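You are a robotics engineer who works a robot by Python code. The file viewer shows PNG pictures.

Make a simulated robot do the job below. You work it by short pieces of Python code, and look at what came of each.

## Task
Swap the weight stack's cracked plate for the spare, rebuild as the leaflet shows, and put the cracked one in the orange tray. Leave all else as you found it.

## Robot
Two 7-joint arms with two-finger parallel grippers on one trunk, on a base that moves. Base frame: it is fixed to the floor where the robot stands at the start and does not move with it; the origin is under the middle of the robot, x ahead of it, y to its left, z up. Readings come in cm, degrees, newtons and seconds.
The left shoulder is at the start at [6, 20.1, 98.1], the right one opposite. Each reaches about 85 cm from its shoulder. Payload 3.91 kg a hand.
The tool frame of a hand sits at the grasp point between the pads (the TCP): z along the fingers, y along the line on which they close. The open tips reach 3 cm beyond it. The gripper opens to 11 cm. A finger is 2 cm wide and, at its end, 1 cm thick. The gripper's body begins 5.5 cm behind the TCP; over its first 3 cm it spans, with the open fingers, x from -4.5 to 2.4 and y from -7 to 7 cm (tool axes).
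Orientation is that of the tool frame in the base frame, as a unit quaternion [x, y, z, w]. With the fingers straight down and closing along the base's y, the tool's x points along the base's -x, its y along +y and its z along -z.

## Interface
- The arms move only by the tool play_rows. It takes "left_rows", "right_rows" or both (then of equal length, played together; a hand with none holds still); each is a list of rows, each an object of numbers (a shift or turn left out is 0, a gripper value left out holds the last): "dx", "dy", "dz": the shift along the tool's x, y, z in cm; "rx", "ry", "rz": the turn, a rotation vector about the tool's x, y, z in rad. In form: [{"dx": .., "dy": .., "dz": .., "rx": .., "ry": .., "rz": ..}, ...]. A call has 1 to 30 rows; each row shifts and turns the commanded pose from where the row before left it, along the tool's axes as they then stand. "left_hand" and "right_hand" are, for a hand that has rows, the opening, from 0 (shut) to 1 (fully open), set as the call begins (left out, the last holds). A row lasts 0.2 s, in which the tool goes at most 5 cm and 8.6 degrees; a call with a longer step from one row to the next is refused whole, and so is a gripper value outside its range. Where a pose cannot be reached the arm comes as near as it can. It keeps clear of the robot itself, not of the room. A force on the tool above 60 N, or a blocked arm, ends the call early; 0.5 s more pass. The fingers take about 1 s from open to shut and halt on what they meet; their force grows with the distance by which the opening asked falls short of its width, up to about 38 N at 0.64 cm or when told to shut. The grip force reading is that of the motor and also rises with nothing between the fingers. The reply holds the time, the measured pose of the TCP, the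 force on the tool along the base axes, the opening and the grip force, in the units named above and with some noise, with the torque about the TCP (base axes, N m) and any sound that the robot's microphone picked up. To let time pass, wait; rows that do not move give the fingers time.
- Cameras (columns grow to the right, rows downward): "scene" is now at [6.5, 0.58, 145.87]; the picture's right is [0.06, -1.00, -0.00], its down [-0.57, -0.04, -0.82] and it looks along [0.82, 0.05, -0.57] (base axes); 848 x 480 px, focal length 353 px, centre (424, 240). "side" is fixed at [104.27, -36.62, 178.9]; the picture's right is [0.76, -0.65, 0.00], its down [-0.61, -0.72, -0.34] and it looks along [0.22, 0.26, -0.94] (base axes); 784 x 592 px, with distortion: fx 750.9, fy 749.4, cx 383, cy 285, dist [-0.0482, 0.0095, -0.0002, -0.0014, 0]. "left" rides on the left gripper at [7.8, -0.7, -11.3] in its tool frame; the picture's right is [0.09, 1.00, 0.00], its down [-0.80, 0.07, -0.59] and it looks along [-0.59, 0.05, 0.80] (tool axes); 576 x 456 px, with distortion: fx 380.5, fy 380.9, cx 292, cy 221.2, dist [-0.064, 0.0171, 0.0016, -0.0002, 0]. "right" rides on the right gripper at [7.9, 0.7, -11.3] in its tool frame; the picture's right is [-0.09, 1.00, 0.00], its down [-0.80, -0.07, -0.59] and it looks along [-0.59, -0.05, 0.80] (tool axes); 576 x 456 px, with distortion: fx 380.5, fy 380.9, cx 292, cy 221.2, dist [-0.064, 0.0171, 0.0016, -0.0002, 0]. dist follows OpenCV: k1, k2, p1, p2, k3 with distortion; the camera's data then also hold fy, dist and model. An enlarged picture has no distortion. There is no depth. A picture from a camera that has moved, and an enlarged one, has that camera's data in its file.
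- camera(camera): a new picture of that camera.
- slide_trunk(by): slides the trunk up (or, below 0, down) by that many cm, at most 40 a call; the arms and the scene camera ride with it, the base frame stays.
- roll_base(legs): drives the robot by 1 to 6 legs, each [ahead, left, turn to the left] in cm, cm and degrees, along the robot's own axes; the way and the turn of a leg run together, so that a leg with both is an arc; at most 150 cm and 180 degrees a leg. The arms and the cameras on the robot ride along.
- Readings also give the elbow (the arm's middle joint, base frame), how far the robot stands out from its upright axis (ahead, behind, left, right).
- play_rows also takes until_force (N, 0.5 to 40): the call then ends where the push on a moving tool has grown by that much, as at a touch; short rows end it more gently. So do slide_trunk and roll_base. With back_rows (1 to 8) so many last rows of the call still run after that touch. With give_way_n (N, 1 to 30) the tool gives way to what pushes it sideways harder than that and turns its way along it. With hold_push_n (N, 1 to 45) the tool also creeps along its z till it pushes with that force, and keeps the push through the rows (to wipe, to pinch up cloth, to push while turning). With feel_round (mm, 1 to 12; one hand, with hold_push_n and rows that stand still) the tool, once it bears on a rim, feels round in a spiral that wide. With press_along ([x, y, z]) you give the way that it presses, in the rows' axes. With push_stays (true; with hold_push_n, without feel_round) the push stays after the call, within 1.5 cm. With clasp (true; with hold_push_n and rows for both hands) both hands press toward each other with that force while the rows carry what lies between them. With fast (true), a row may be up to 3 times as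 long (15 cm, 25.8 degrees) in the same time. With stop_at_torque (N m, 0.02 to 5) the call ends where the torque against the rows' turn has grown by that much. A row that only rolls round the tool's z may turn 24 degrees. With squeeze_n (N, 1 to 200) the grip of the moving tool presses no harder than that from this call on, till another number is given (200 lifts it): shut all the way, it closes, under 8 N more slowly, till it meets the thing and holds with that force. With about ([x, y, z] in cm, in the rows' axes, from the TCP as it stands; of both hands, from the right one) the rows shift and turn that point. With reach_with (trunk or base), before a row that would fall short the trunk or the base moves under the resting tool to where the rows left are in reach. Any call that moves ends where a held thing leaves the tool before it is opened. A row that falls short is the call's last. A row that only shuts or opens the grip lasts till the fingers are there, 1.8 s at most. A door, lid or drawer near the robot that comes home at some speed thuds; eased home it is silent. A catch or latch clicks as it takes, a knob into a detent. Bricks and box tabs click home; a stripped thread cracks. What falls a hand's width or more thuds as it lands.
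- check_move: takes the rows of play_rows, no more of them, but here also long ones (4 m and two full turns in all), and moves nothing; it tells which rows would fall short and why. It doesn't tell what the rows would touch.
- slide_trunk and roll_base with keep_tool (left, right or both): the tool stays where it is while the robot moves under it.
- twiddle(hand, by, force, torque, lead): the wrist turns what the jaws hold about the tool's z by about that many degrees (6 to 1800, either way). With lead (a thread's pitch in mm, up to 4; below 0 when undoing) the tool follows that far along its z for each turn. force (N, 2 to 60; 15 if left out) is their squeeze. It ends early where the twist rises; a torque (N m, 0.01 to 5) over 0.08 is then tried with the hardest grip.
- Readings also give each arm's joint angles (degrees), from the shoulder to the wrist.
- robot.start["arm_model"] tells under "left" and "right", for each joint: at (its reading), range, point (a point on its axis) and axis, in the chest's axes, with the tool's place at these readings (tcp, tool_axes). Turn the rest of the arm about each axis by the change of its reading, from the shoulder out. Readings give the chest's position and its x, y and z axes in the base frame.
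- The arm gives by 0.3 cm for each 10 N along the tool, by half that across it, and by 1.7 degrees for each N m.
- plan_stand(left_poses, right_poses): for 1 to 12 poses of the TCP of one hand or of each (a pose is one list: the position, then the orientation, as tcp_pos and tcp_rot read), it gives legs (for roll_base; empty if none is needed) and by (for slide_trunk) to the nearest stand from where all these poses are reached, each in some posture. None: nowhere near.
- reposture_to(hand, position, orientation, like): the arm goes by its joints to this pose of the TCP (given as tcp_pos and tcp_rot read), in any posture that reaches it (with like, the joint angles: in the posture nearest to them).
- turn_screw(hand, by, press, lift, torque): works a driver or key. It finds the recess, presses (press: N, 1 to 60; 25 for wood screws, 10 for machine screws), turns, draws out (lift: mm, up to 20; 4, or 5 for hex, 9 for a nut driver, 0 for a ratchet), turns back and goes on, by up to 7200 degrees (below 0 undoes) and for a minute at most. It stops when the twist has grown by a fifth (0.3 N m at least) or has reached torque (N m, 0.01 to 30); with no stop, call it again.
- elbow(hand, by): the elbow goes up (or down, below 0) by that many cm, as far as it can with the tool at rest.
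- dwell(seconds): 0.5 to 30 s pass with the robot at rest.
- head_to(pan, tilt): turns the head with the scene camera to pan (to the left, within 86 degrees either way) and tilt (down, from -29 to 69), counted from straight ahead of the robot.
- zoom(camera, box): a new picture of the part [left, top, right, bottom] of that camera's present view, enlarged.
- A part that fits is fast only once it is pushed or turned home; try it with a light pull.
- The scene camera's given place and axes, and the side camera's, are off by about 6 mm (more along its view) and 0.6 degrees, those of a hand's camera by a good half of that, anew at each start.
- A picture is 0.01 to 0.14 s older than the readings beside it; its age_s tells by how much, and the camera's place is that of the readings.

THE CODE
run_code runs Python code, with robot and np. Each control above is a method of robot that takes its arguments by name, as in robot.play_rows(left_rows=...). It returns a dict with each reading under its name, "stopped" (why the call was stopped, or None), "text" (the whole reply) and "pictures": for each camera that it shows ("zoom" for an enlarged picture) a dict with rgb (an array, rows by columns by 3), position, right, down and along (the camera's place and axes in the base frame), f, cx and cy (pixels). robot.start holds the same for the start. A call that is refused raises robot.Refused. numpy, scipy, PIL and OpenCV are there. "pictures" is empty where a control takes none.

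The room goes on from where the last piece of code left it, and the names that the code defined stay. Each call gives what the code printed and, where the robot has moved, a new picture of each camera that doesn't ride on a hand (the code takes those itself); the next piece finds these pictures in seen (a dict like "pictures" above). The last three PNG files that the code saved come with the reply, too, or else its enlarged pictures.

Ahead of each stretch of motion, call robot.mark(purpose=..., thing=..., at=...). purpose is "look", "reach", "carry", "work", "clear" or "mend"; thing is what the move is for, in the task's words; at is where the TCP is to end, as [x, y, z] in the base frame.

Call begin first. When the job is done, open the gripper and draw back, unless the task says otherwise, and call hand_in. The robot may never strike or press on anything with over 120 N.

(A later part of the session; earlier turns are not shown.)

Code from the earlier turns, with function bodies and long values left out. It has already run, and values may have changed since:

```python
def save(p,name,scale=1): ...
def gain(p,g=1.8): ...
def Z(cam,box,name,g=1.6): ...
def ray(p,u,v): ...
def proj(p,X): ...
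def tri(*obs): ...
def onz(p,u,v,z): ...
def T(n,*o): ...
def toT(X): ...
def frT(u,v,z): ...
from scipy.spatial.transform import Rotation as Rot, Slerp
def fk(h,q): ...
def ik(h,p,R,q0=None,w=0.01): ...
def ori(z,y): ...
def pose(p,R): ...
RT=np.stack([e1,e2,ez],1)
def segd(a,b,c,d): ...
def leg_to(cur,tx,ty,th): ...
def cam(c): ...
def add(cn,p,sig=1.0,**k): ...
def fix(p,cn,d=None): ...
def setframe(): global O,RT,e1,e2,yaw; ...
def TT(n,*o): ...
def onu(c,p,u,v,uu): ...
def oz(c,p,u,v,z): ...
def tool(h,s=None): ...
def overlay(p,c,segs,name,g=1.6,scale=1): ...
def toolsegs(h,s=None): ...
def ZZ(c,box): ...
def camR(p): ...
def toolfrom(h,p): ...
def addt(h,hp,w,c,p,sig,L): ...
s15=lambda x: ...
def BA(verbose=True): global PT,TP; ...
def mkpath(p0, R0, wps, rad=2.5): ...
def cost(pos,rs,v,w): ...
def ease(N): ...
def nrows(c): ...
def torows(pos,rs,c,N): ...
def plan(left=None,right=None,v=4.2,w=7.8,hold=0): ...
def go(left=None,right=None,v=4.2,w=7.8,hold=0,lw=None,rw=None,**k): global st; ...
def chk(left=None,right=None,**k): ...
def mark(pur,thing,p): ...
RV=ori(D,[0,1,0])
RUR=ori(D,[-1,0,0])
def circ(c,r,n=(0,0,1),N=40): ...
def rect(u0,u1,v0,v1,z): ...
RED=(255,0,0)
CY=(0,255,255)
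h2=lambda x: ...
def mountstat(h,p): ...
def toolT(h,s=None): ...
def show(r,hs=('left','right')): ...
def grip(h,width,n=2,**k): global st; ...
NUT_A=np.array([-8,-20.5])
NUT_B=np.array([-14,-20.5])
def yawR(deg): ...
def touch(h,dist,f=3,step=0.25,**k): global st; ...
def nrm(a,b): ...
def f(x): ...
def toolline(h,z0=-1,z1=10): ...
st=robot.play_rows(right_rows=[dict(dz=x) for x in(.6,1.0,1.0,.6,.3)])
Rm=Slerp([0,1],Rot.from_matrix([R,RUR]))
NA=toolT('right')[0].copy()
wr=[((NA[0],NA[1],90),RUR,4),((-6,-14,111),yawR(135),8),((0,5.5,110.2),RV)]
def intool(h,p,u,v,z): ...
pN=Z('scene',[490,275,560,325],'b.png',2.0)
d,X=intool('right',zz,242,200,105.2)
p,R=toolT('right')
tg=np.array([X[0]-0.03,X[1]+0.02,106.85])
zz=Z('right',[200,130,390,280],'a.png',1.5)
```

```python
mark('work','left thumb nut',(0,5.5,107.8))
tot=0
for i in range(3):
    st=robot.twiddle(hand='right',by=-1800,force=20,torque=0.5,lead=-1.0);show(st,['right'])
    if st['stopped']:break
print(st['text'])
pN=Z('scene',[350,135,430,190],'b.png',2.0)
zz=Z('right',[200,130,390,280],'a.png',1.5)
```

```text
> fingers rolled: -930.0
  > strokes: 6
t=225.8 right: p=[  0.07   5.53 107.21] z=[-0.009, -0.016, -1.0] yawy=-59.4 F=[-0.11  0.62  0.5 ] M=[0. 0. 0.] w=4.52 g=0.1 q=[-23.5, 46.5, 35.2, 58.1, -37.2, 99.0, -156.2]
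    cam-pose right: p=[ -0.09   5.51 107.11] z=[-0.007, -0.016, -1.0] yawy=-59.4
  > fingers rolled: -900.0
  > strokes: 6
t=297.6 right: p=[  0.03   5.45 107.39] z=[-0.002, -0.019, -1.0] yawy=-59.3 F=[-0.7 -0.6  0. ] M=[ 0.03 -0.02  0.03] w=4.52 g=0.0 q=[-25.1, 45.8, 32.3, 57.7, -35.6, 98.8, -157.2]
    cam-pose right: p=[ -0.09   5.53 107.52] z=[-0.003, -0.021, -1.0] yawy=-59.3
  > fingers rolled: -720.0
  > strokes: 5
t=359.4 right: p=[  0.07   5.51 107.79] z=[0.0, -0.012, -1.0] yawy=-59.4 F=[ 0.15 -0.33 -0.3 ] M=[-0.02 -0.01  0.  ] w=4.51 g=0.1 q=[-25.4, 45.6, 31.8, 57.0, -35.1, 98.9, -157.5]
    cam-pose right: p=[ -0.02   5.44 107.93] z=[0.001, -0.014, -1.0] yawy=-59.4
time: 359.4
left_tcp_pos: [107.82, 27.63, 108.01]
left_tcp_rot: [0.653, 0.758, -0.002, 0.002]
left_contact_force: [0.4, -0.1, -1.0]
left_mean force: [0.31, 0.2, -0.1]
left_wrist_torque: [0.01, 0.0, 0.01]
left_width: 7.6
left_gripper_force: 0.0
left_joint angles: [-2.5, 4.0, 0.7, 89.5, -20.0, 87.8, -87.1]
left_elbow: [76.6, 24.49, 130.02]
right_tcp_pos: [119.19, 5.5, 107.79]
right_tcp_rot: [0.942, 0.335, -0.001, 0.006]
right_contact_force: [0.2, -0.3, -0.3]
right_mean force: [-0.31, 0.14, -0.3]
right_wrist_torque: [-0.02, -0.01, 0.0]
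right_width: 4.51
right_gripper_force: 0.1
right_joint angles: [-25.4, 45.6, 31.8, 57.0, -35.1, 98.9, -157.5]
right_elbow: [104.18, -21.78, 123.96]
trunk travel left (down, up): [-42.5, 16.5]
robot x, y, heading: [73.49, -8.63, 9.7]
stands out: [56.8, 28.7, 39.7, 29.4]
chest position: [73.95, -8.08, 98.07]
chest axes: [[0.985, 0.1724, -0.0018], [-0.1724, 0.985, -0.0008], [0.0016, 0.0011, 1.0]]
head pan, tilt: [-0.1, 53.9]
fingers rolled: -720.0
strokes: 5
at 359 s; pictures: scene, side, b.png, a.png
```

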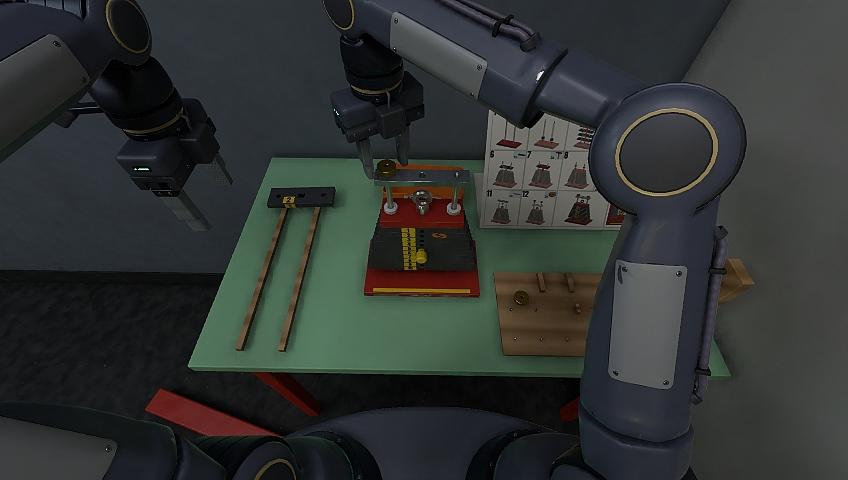

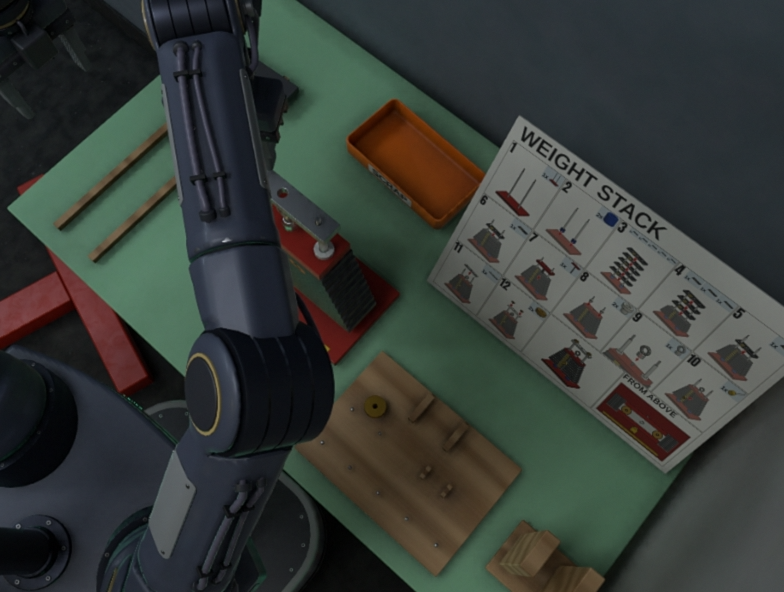

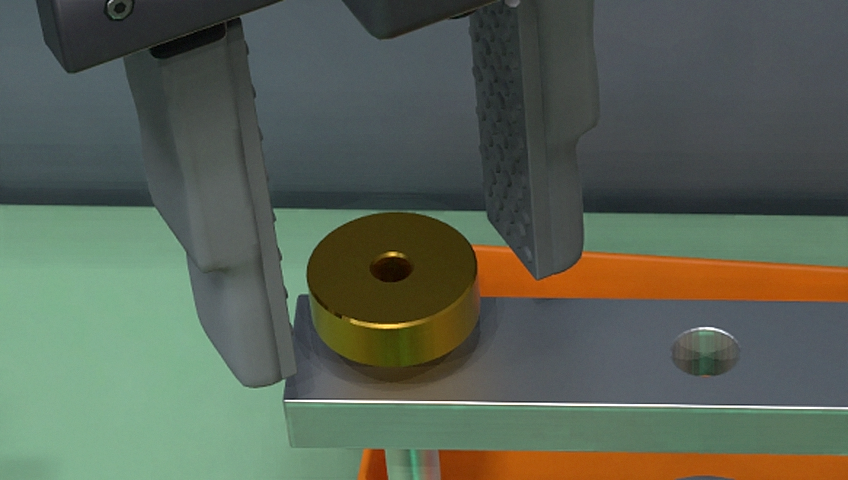

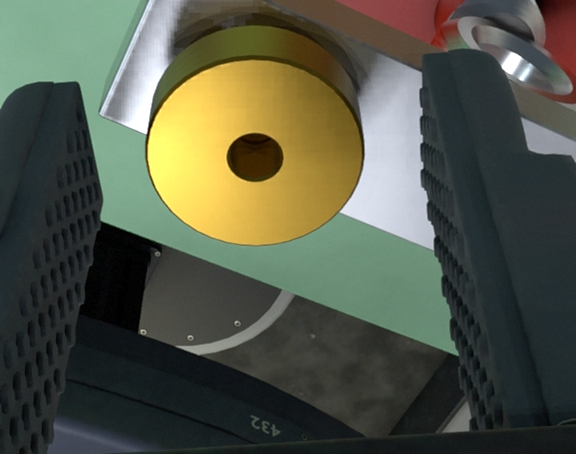

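```python
print(onu('scene',pN,391,267,0), tri((fix(pN,'scene'),391,267),(fix(zz,'right'),255,157))[0][2])
print(intool('right',zz,255,157,105.7))
hr=cam('right');save(gain(hr,1.2),'a.png',1.5)
z2=Z('right',[235,120,335,200],'b.png',1.5)
```

```text
[  0.     5.54 105.59] 105.65022524908697
(array([ 0.01, -0.02, -2.23]), array([ -0.01,   5.42, 105.7 ]))
at 359 s; pictures: a.png, b.png
```

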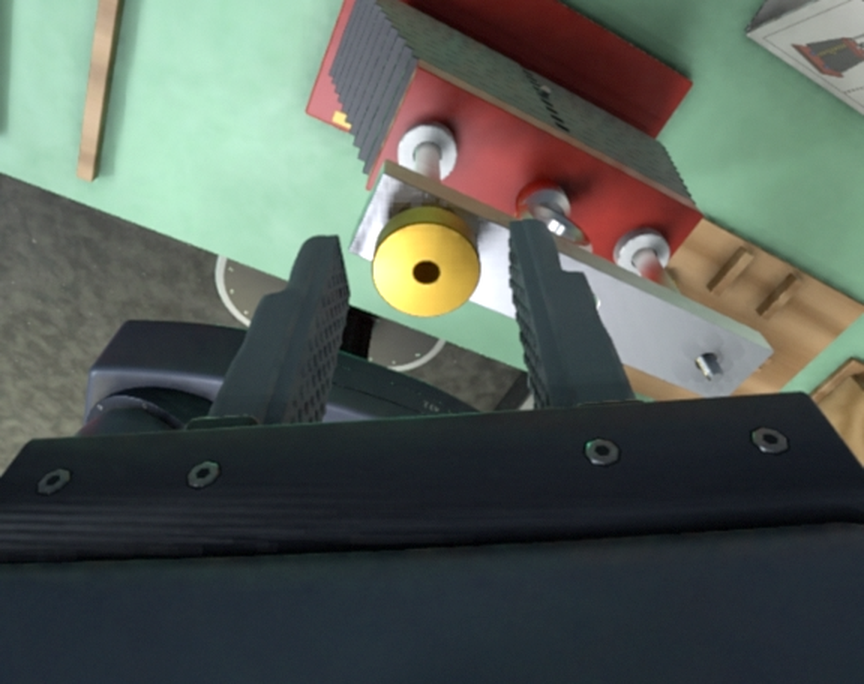

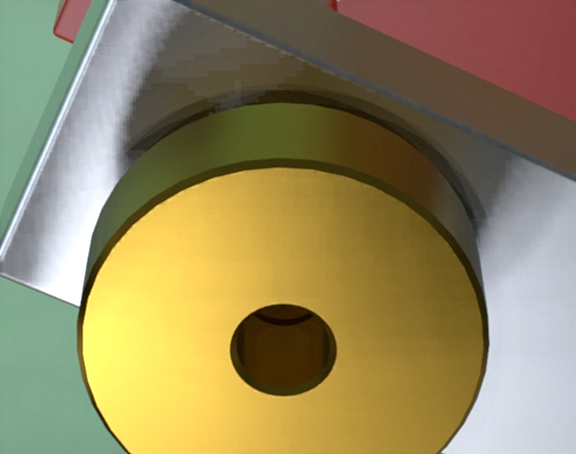

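```python
p,R=toolT('right')
mark('work','left thumb nut',(0,5.5,109.5))
go(right=[((p[0]+0.0,p[1]+0.02,107.3),yawR(-59.4))],v=1)
grip('right',0,n=3,squeeze_n=25)
st=robot.play_rows(right_rows=[dict(dz=-0.15)]*6+[dict(dz=-0.3)]*4,until_force=8);show(st,['right'])
pN=Z('scene',[350,135,430,190],'b.png',2.0)
zz=Z('right',[200,130,390,280],'a.png',1.5)
```

```text
> right joints allow a turn about the tool's z of: [360.0, -20.0]
t=360.1 right: p=[  0.11   5.57 107.16] z=[-0.002, -0.0, -1.0] yawy=-59.3 F=[-0.34 -0.25  0.3 ] M=[ 0.02  0.01 -0.04] w=4.51 g=0.0 q=[-24.6, 45.3, 32.1, 58.7, -34.7, 97.2, -157.2]
    cam-pose right: p=[ -0.12   5.48 107.33] z=[-0.004, -0.001, -1.0] yawy=-59.4
  > right joints allow a turn about the tool's z of: [360.0, -20.0]
t=361.6 right: p=[  0.14   5.53 107.17] z=[0.004, 0.003, -1.0] yawy=-59.4 F=[ 2.66 -1.82 -0.9 ] M=[ 0.01 -0.04  0.04] w=2.9 g=22.2 q=[-24.5, 45.0, 32.1, 59.1, -34.8, 96.8, -157.1]
    cam-pose right: p=[ -0.02   5.44 107.25] z=[0.002, 0.003, -1.0] yawy=-59.3
STOPPED: stopped in row 4 (right hand): the force on the tool changed by as much as was asked; the commanded pose now lies on the row's line, as far along as the tool got
  > right joints allow a turn about the tool's z of: [360.0, -20.0]
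  > stopped in row 4 (right hand): the force on the tool changed by as much as was asked; the commanded pose now lies on the row's line, as far along as the tool got
t=363.0 right: p=[  0.11   5.55 107.18] z=[0.004, 0.003, -1.0] yawy=-59.4 F=[ 0.7  -0.71  0.4 ] M=[-0.01 -0.02 -0.01] w=2.9 g=22.2 q=[-24.5, 45.0, 32.1, 59.0, -34.7, 96.9, -157.2]
    cam-pose right: p=[ -0.07   5.46 107.26] z=[0.0, 0.003, -1.0] yawy=-59.3
at 363 s; pictures: scene, side, b.png, a.png
```

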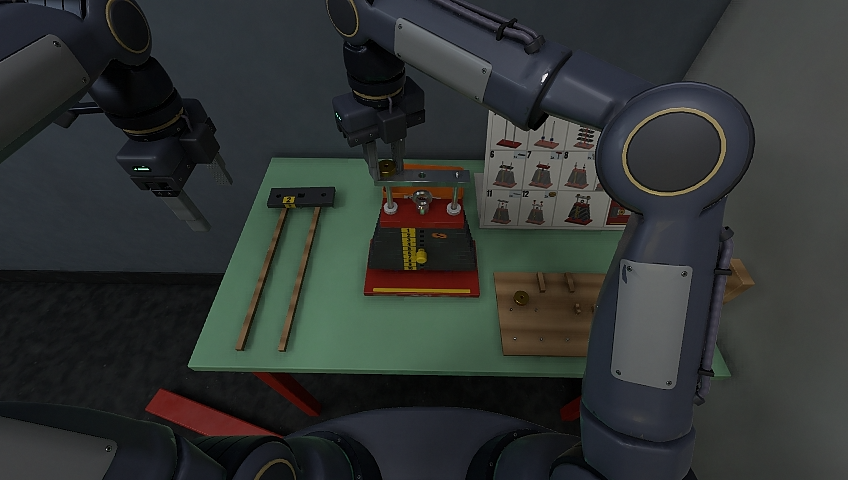

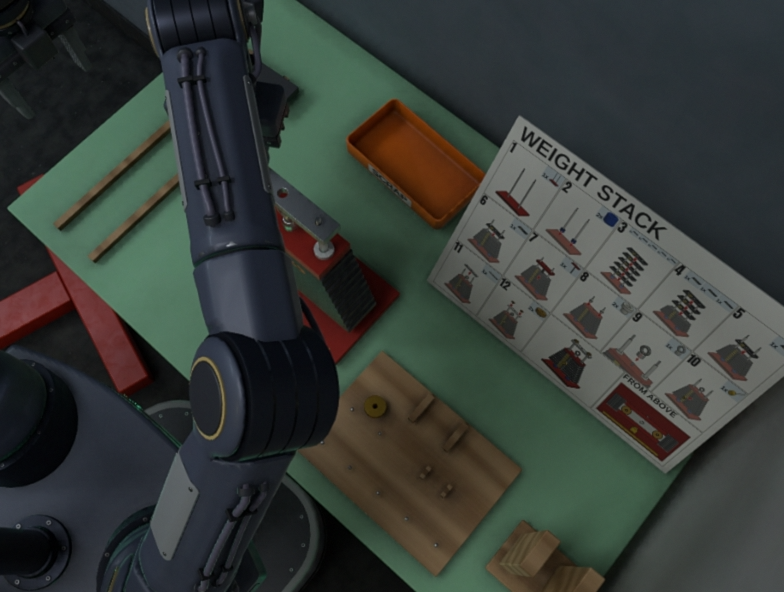

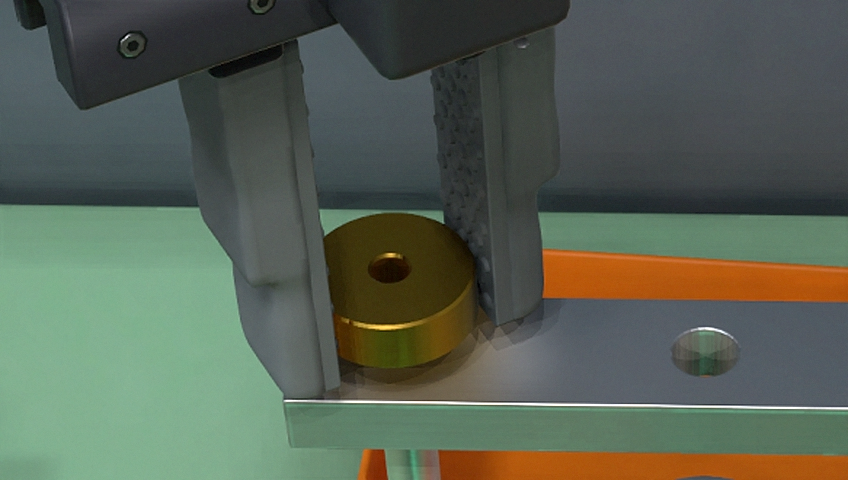

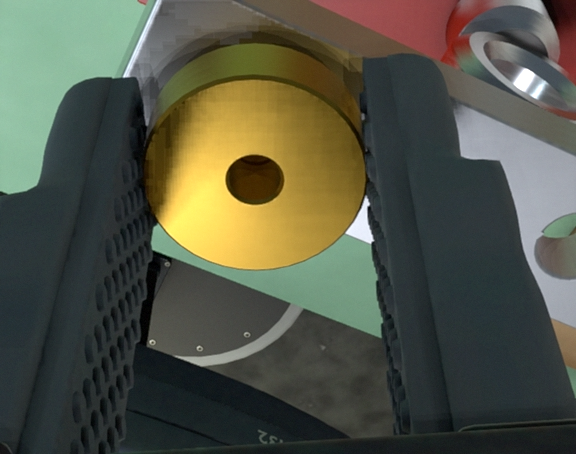

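```python
mark('work','left thumb nut',(0,5.5,107.9))
st=robot.twiddle(hand='right',by=-540,force=25,torque=0.5,lead=-1.25);show(st,['right'])
pN=Z('scene',[350,135,430,190],'b.png',2.0)
zz=Z('right',[200,130,390,280],'a.png',1.5)
```

```text
STOPPED: it has come off its thread and is still held
  > fingers rolled: -180.0
  > strokes: 2
  > stopped: it has come off its thread and is still held
t=379.2 right: p=[  0.09   5.4  107.78] z=[-0.0, 0.002, -1.0] yawy=-59.4 F=[ 0.51  0.73 -0.4 ] M=[-0.    0.04  0.04] w=2.9 g=22.2 q=[-24.8, 45.0, 32.2, 58.0, -34.7, 98.0, -157.4]
    cam-pose right: p=[ -0.1    5.48 107.9 ] z=[-0.001, 0.002, -1.0] yawy=-59.4
at 379 s; pictures: scene, side, b.png, a.png
```

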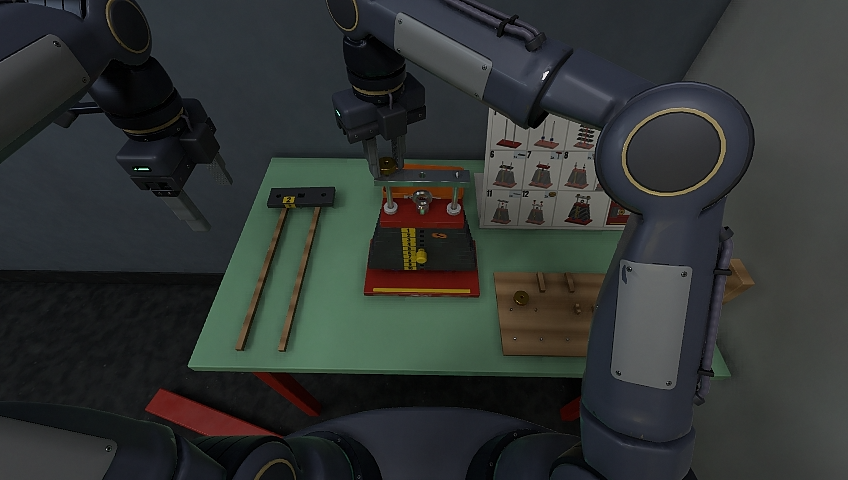

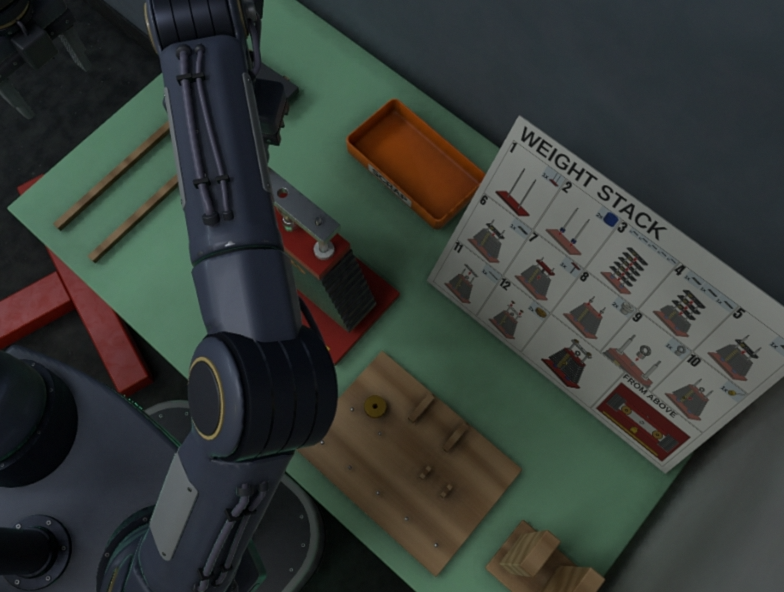

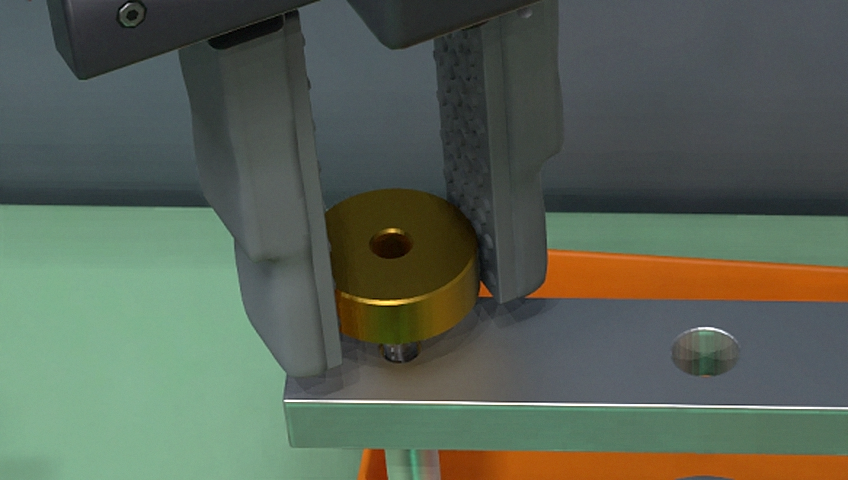

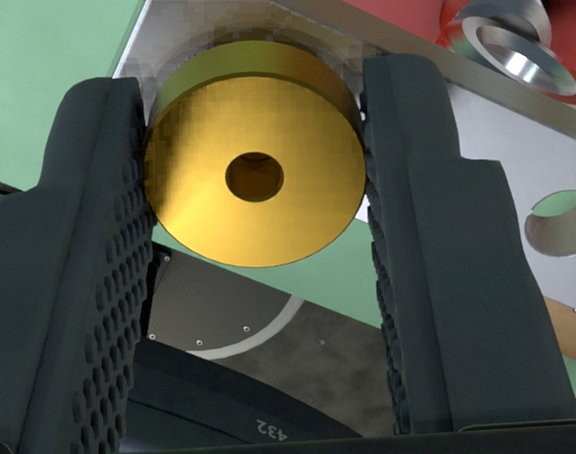

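```python
mark('carry','left thumb nut',(0,5.5,109.7))
st=robot.play_rows(right_rows=[dict(dz=-0.08)]*3+[dict(dz=-0.2)]*2+[dict(dz=-0.4)]*3,right_hand=0,squeeze_n=25,until_force=6);show(st,['right'])
pN=Z('scene',[350,135,430,190],'b.png',2.0)
zz=Z('right',[200,130,390,280],'a.png',1.5)
```

```text
> right joints allow a turn about the tool's z of: [360.0, -20.0]
t=381.2 right: p=[  0.1    5.43 109.73] z=[-0.0, 0.002, -1.0] yawy=-59.4 F=[-0.56 -1.03 -1.2 ] M=[ 0.   -0.05  0.01] w=2.9 g=22.2 q=[-26.1, 45.3, 32.2, 54.1, -34.8, 101.3, -158.3]
    cam-pose right: p=[ -0.15   5.37 109.69] z=[-0.001, 0.001, -1.0] yawy=-59.4
at 381 s; pictures: scene, side, b.png, a.png
```

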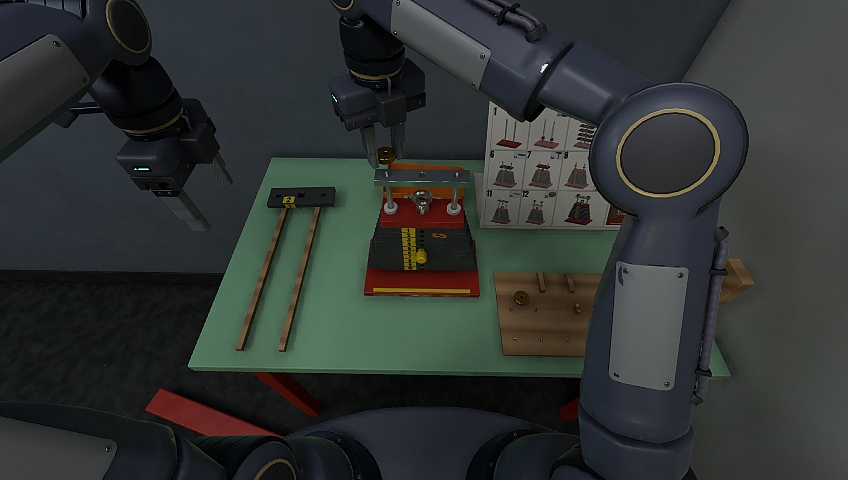

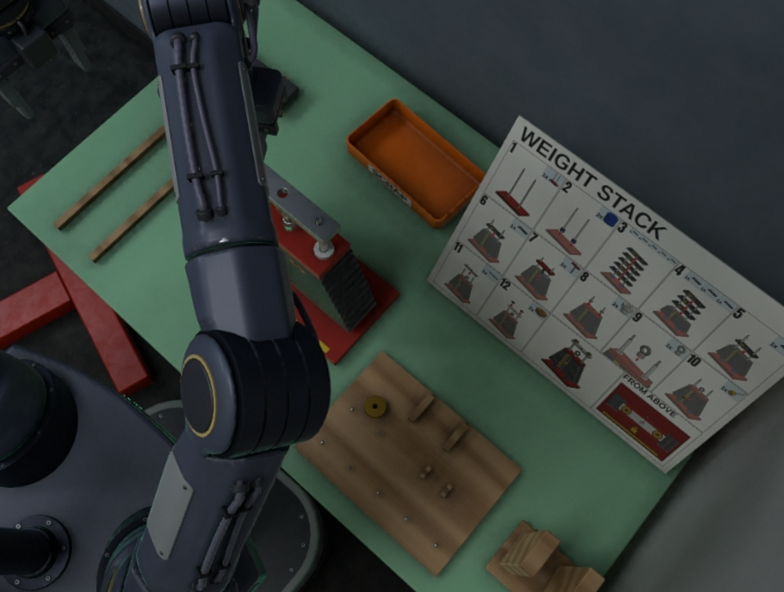

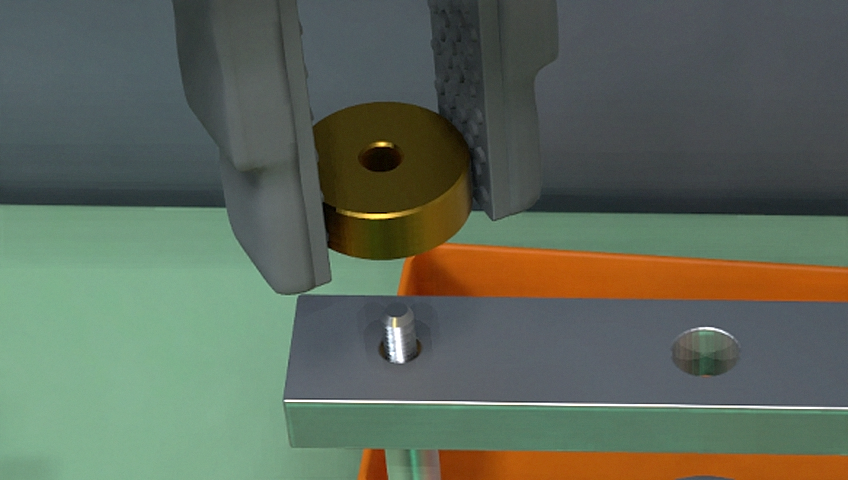

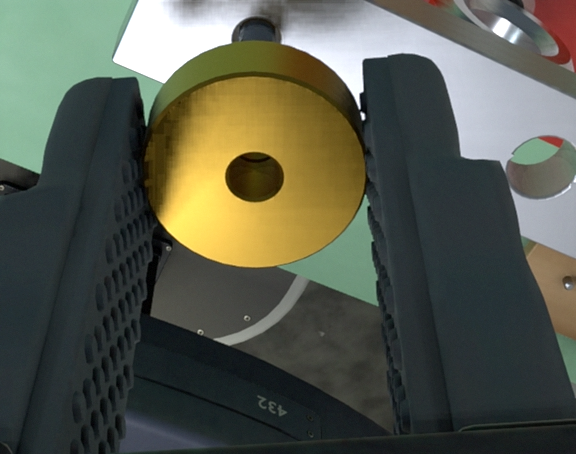

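```python
wr=[((-10,-15,109),yawR(-130),8),((*NUT_B,88),RUR,5),((*NUT_B,81.0),RUR)]
chk(right=wr)
mark('carry','left thumb nut',(*NUT_B,80.0))
go(right=wr,v=4)
if not st['stopped']: touch('right',1.6,3)
zz=Z('right',[150,60,450,280],'a.png',1.5)
```

```text
21 rows: every row is in reach
  > right joints allow a turn about the tool's z of: [320.0, -140.0]
t=386.3 right: p=[-13.73 -20.41  80.94] z=[0.002, 0.004, -1.0] yawy=-179.5 F=[ 0.08 -0.82 -1.1 ] M=[0.   0.02 0.02] w=2.9 g=22.2 q=[-0.7, 22.5, 2.2, 131.8, -40.2, 33.1, -50.9]
    cam-pose right: p=[-13.93 -20.39  80.91] z=[0.004, 0.004, -1.0] yawy=-179.5
STOPPED: stopped in row 6 (right hand): the force on the tool changed by as much as was asked; the commanded pose now lies on the row's line, as far along as the tool got
  > right joints allow a turn about the tool's z of: [320.0, -140.0]
  > stopped in row 6 (right hand): the force on the tool changed by as much as was asked; the commanded pose now lies on the row's line, as far along as the tool got
t=387.9 right: p=[-13.67 -20.41  79.92] z=[0.002, 0.004, -1.0] yawy=-179.5 F=[ 0.06 -0.92 -0.4 ] M=[0.04 0.04 0.01] w=2.9 g=22.1 q=[-0.9, 24.4, 1.2, 131.8, -41.9, 31.3, -49.5]
    cam-pose right: p=[-13.66 -20.38  79.94] z=[0.003, 0.004, -1.0] yawy=-179.6
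at 388 s; pictures: scene, side, a.png
```

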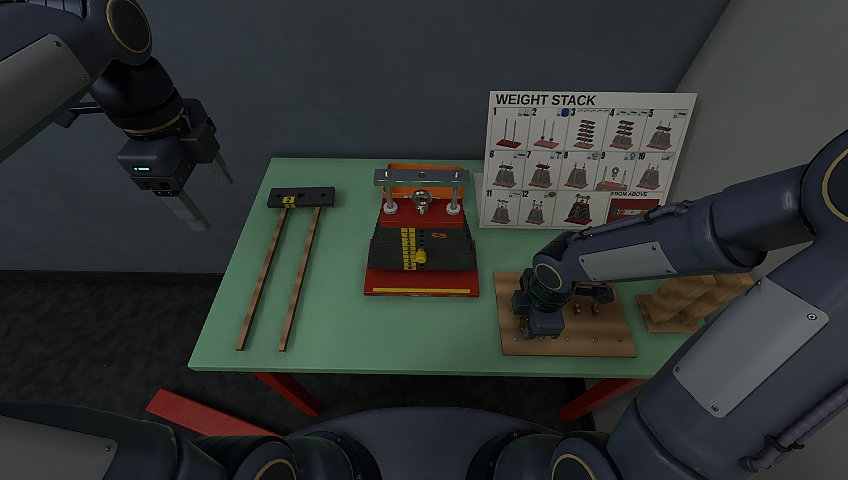

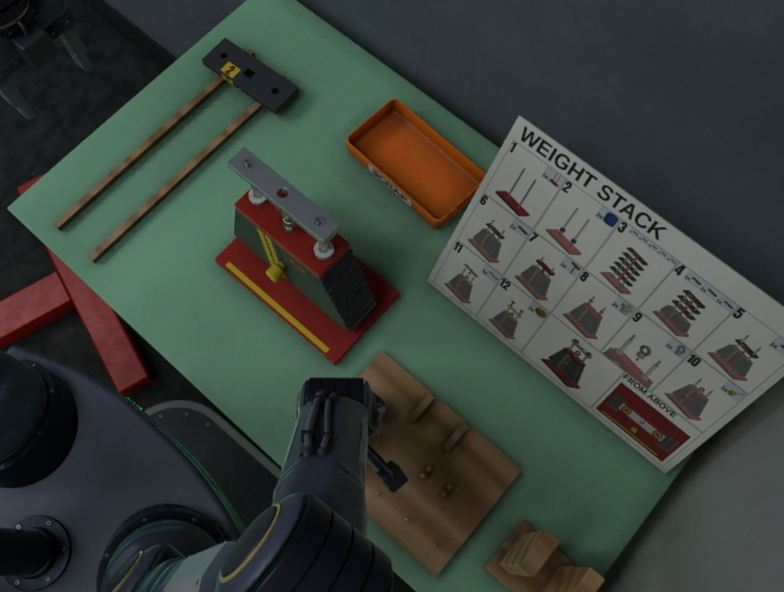

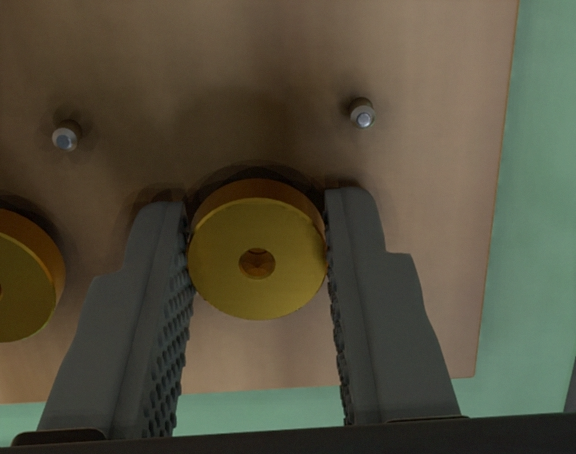

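```python
NB=toolT('right')[0].copy()
mark('clear','left thumb nut',NB)
grip('right',4.3,n=1)
wr=[((NB[0],NB[1],90),RUR,5),((-7,-12,110),RUR,7),((0,0,109),RUR)]
mark('reach','crossbar',(0,0,105.3))
go(right=wr)
def stacksegs():
    return [(circ((0,s*5.5,104.62),.22),RED) for s in(1,-1)]+[(rect(-1.35,1.35,-7.5,7.5,103.7),CY),(circ((0,0,103.7),.6),RED),(rect(-2.7,2.7,-7.25,7.25,95.5),CY)]
zr7=ZZ('right',[130,0,450,280]);overlay(zr7,'right',stacksegs()+toolline('right'),'a.png',1.3,2)
```

```text
> right joints allow a turn about the tool's z of: [320.0, -140.0]
t=388.7 right: p=[-13.54 -20.33  79.95] z=[0.002, 0.004, -1.0] yawy=-179.5 F=[-1.6  -0.57 -0.4 ] M=[-0.   -0.02  0.  ] w=4.3 g=0.1 q=[-0.9, 24.6, 1.2, 131.6, -41.9, 31.3, -49.5]
    cam-pose right: p=[-13.64 -20.3   79.95] z=[0.001, 0.005, -1.0] yawy=-179.7
  > right joints allow a turn about the tool's z of: [270.0, -140.0]
t=392.3 right: p=[  0.02  -0.2  108.95] z=[0.004, -0.005, -1.0] yawy=179.8 F=[ 0.24  0.27 -0.7 ] M=[0.01 0.02 0.02] w=4.3 g=0.0 q=[-25.8, 36.3, 19.1, 63.8, -26.3, 95.3, -45.1]
    cam-pose right: p=[ -0.16  -0.09 109.02] z=[0.002, -0.005, -1.0] yawy=179.9
at 392 s; pictures: scene, side, a.png
```

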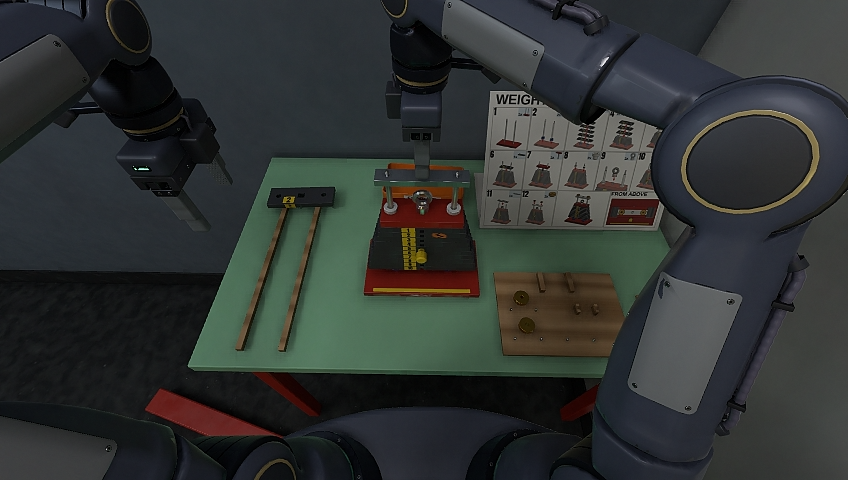

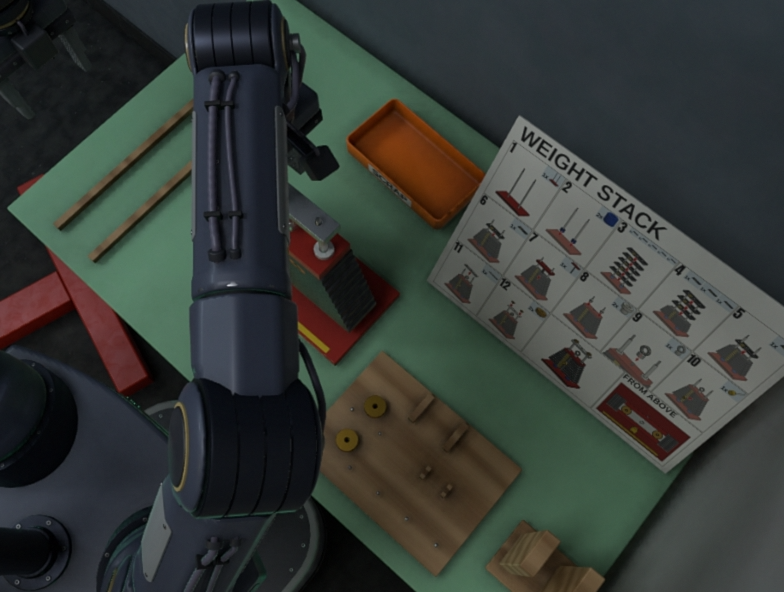

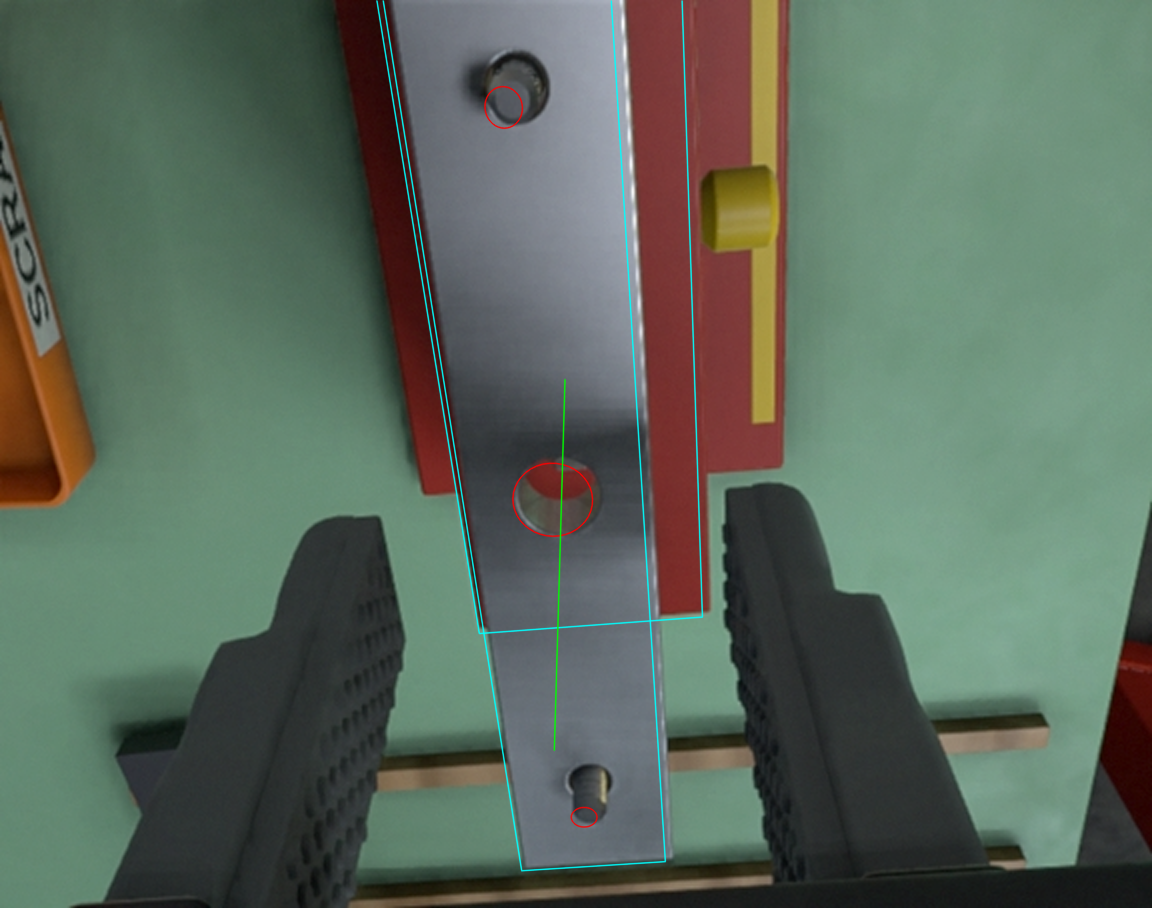

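```python
a=oz('right',zr7,h2(510),h2(103),104.62);b=oz('right',zr7,h2(587),h2(815),104.62);c=oz('right',zr7,h2(558),h2(496),103.7);print(a,b,c)
mark('reach','crossbar',(0,0,105.3))
go(right=[((c[0],c[1],105.25),RUR)],v=2.5)
if not st['stopped']: grip('right',0,n=3,squeeze_n=30)
BARBOX=[130,0,450,280]
zbar0=Z('right',BARBOX,'a.png',1.3);barpose=toolT('right');barread=toolT('right',st)
```

```text
[ -0.09  -5.54 104.62] [ -0.06   5.46 104.62] [ -0.09  -0.06 103.7 ]
  > right joints allow a turn about the tool's z of: [270.0, -140.0]
t=393.4 right: p=[  0.07  -0.1  105.22] z=[0.004, 0.001, -1.0] yawy=-180.0 F=[-0.43 -0.85  0.9 ] M=[ 0.01 -0.    0.02] w=4.3 g=0.0 q=[-23.9, 36.5, 18.7, 70.2, -26.2, 88.5, -44.3]
    cam-pose right: p=[  0.02  -0.02 105.24] z=[0.003, 0.002, -1.0] yawy=179.9
  > right joints allow a turn about the tool's z of: [270.0, -140.0]
t=394.9 right: p=[  0.1   -0.04 105.25] z=[0.001, -0.002, -1.0] yawy=179.9 F=[-0.35 -0.96  0.7 ] M=[ 0.02 -0.02  0.01] w=2.77 g=29.3 q=[-24.0, 36.6, 18.7, 69.9, -26.2, 88.9, -44.3]
    cam-pose right: p=[ -0.05   0.19 105.36] z=[0.0, 0.003, -1.0] yawy=180.0
at 395 s; pictures: scene, side, a.png
```

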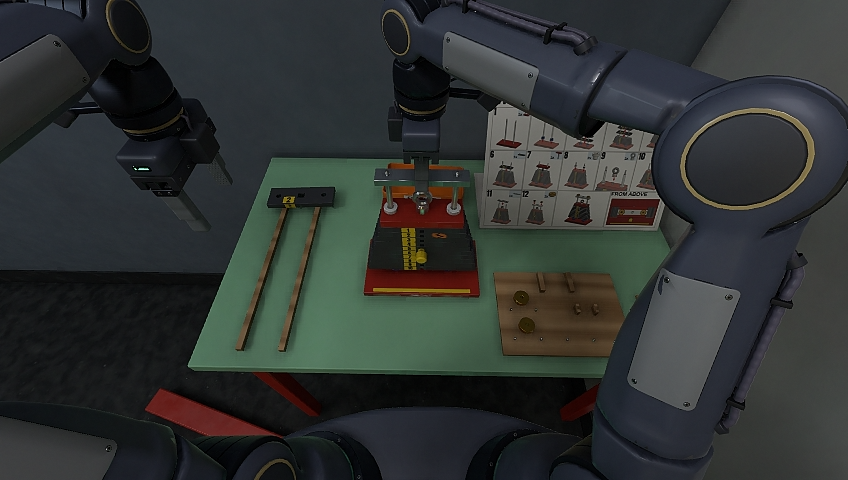

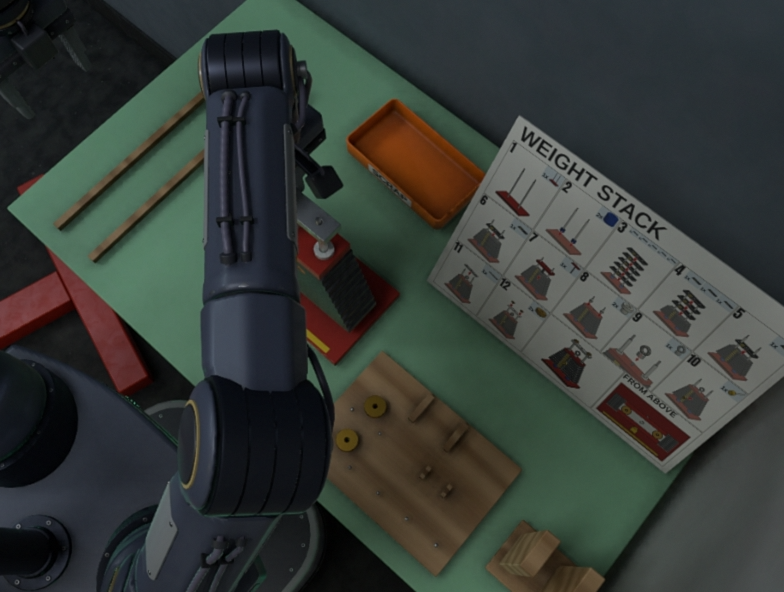

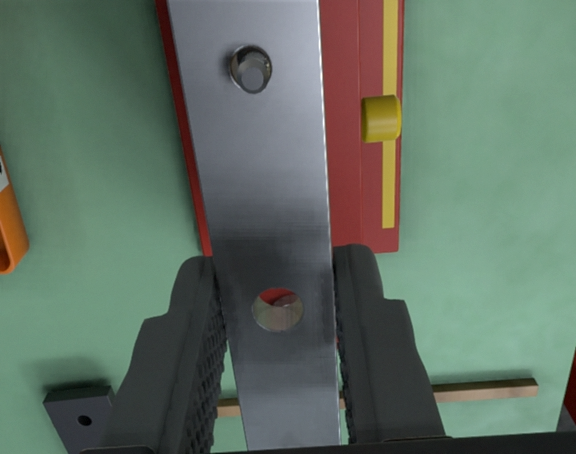

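```python
BARP=np.array([-3.4,-28.0])
mark('carry','crossbar',(*BARP,80.4))
st=robot.play_rows(right_rows=[dict(dz=-0.5)]*6,until_force=12);show(st,['right'])
zbar1=Z('right',BARBOX,'a.png',1.3)
if not st['stopped']:
    wr=[((-2.5,-27,110),RUR,9),((*BARP,81.4),RUR)]
    go(right=wr,v=4)
    if not st['stopped']: touch('right',1.6,3)
zz=Z('right',BARBOX,'b.png',1.5)
```

```text
> right joints allow a turn about the tool's z of: [270.0, -140.0]
t=396.6 right: p=[  0.05  -0.06 108.33] z=[0.001, -0.002, -1.0] yawy=179.9 F=[-0.15  0.33 -1.4 ] M=[-0.02  0.03 -0.01] w=2.77 g=29.0 q=[-25.4, 36.4, 19.0, 65.1, -25.9, 93.9, -45.1]
    cam-pose right: p=[ -0.     0.12 108.38] z=[-0.001, 0.002, -1.0] yawy=179.8
  > right joints allow a turn about the tool's z of: [320.0, -110.0]
t=401.3 right: p=[ -3.26 -28.09  81.32] z=[0.0, 0.0, -1.0] yawy=179.9 F=[ 0.57  0.42 -1.2 ] M=[-0.03  0.02  0.  ] w=2.77 g=29.4 q=[11.7, 29.4, 3.0, 108.9, -32.0, 43.0, -73.6]
    cam-pose right: p=[ -3.14 -27.99  81.31] z=[-0.0, 0.002, -1.0] yawy=179.9
STOPPED: stopped in row 4 (right hand): the force on the tool changed by as much as was asked; the commanded pose now lies on the row's line, as far along as the tool got
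  > right joints allow a turn about the tool's z of: [320.0, -110.0]
  > stopped in row 4 (right hand): the force on the tool changed by as much as was asked; the commanded pose now lies on the row's line, as far along as the tool got
t=402.6 right: p=[ -3.21 -28.17  80.71] z=[0.001, -0.002, -1.0] yawy=179.9 F=[ 0.17  0.48 -0.8 ] M=[ 0.01 -0.02 -0.02] w=2.77 g=29.3 q=[11.7, 29.9, 2.7, 109.3, -32.4, 42.1, -73.3]
    cam-pose right: p=[ -3.42 -28.17  80.9 ] z=[-0.0, 0.001, -1.0] yawy=179.9
at 403 s; pictures: scene, side, a.png, b.png
```

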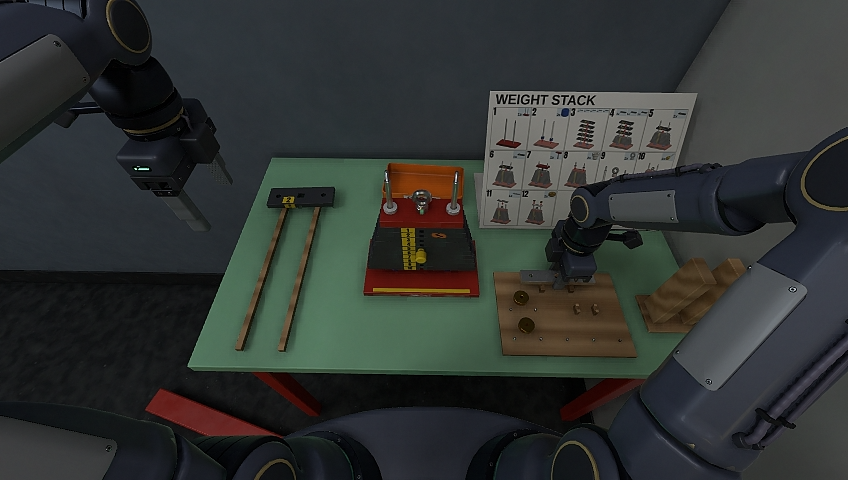

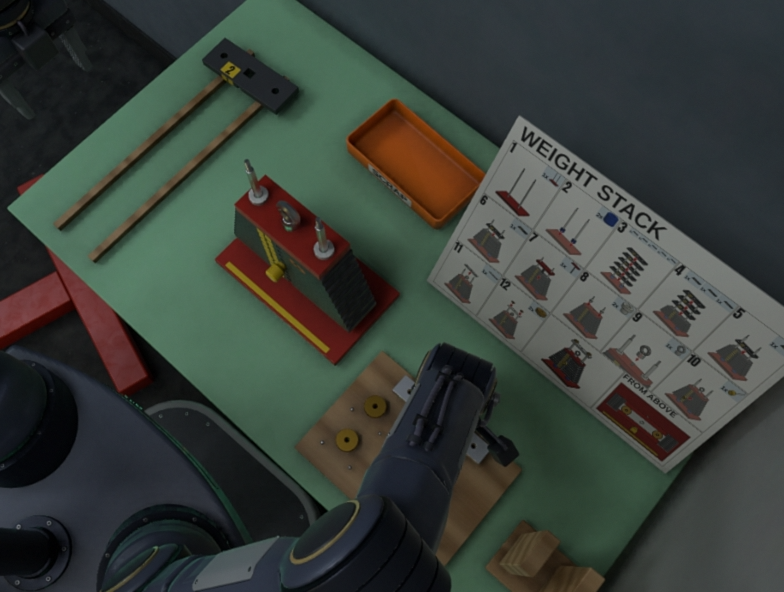

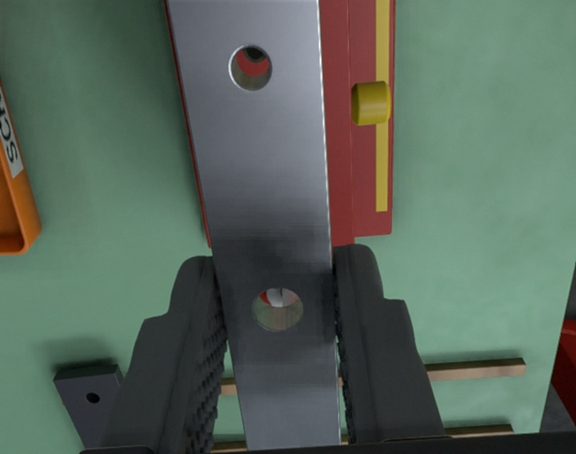

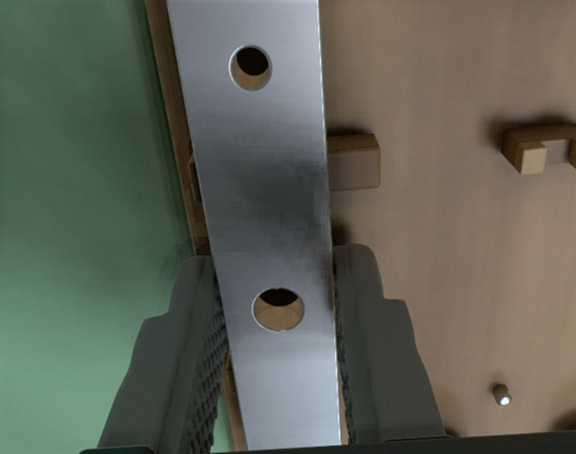

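```python
zc=Z('right',[400,0,576,140],'a.png',1.6)
pc=Z('scene',[560,290,620,325],'b.png',2.2)
pp=Z('side',[245,240,315,300],'c.png',1.8)
```

```text
at 403 s; pictures: a.png, b.png, c.png
```

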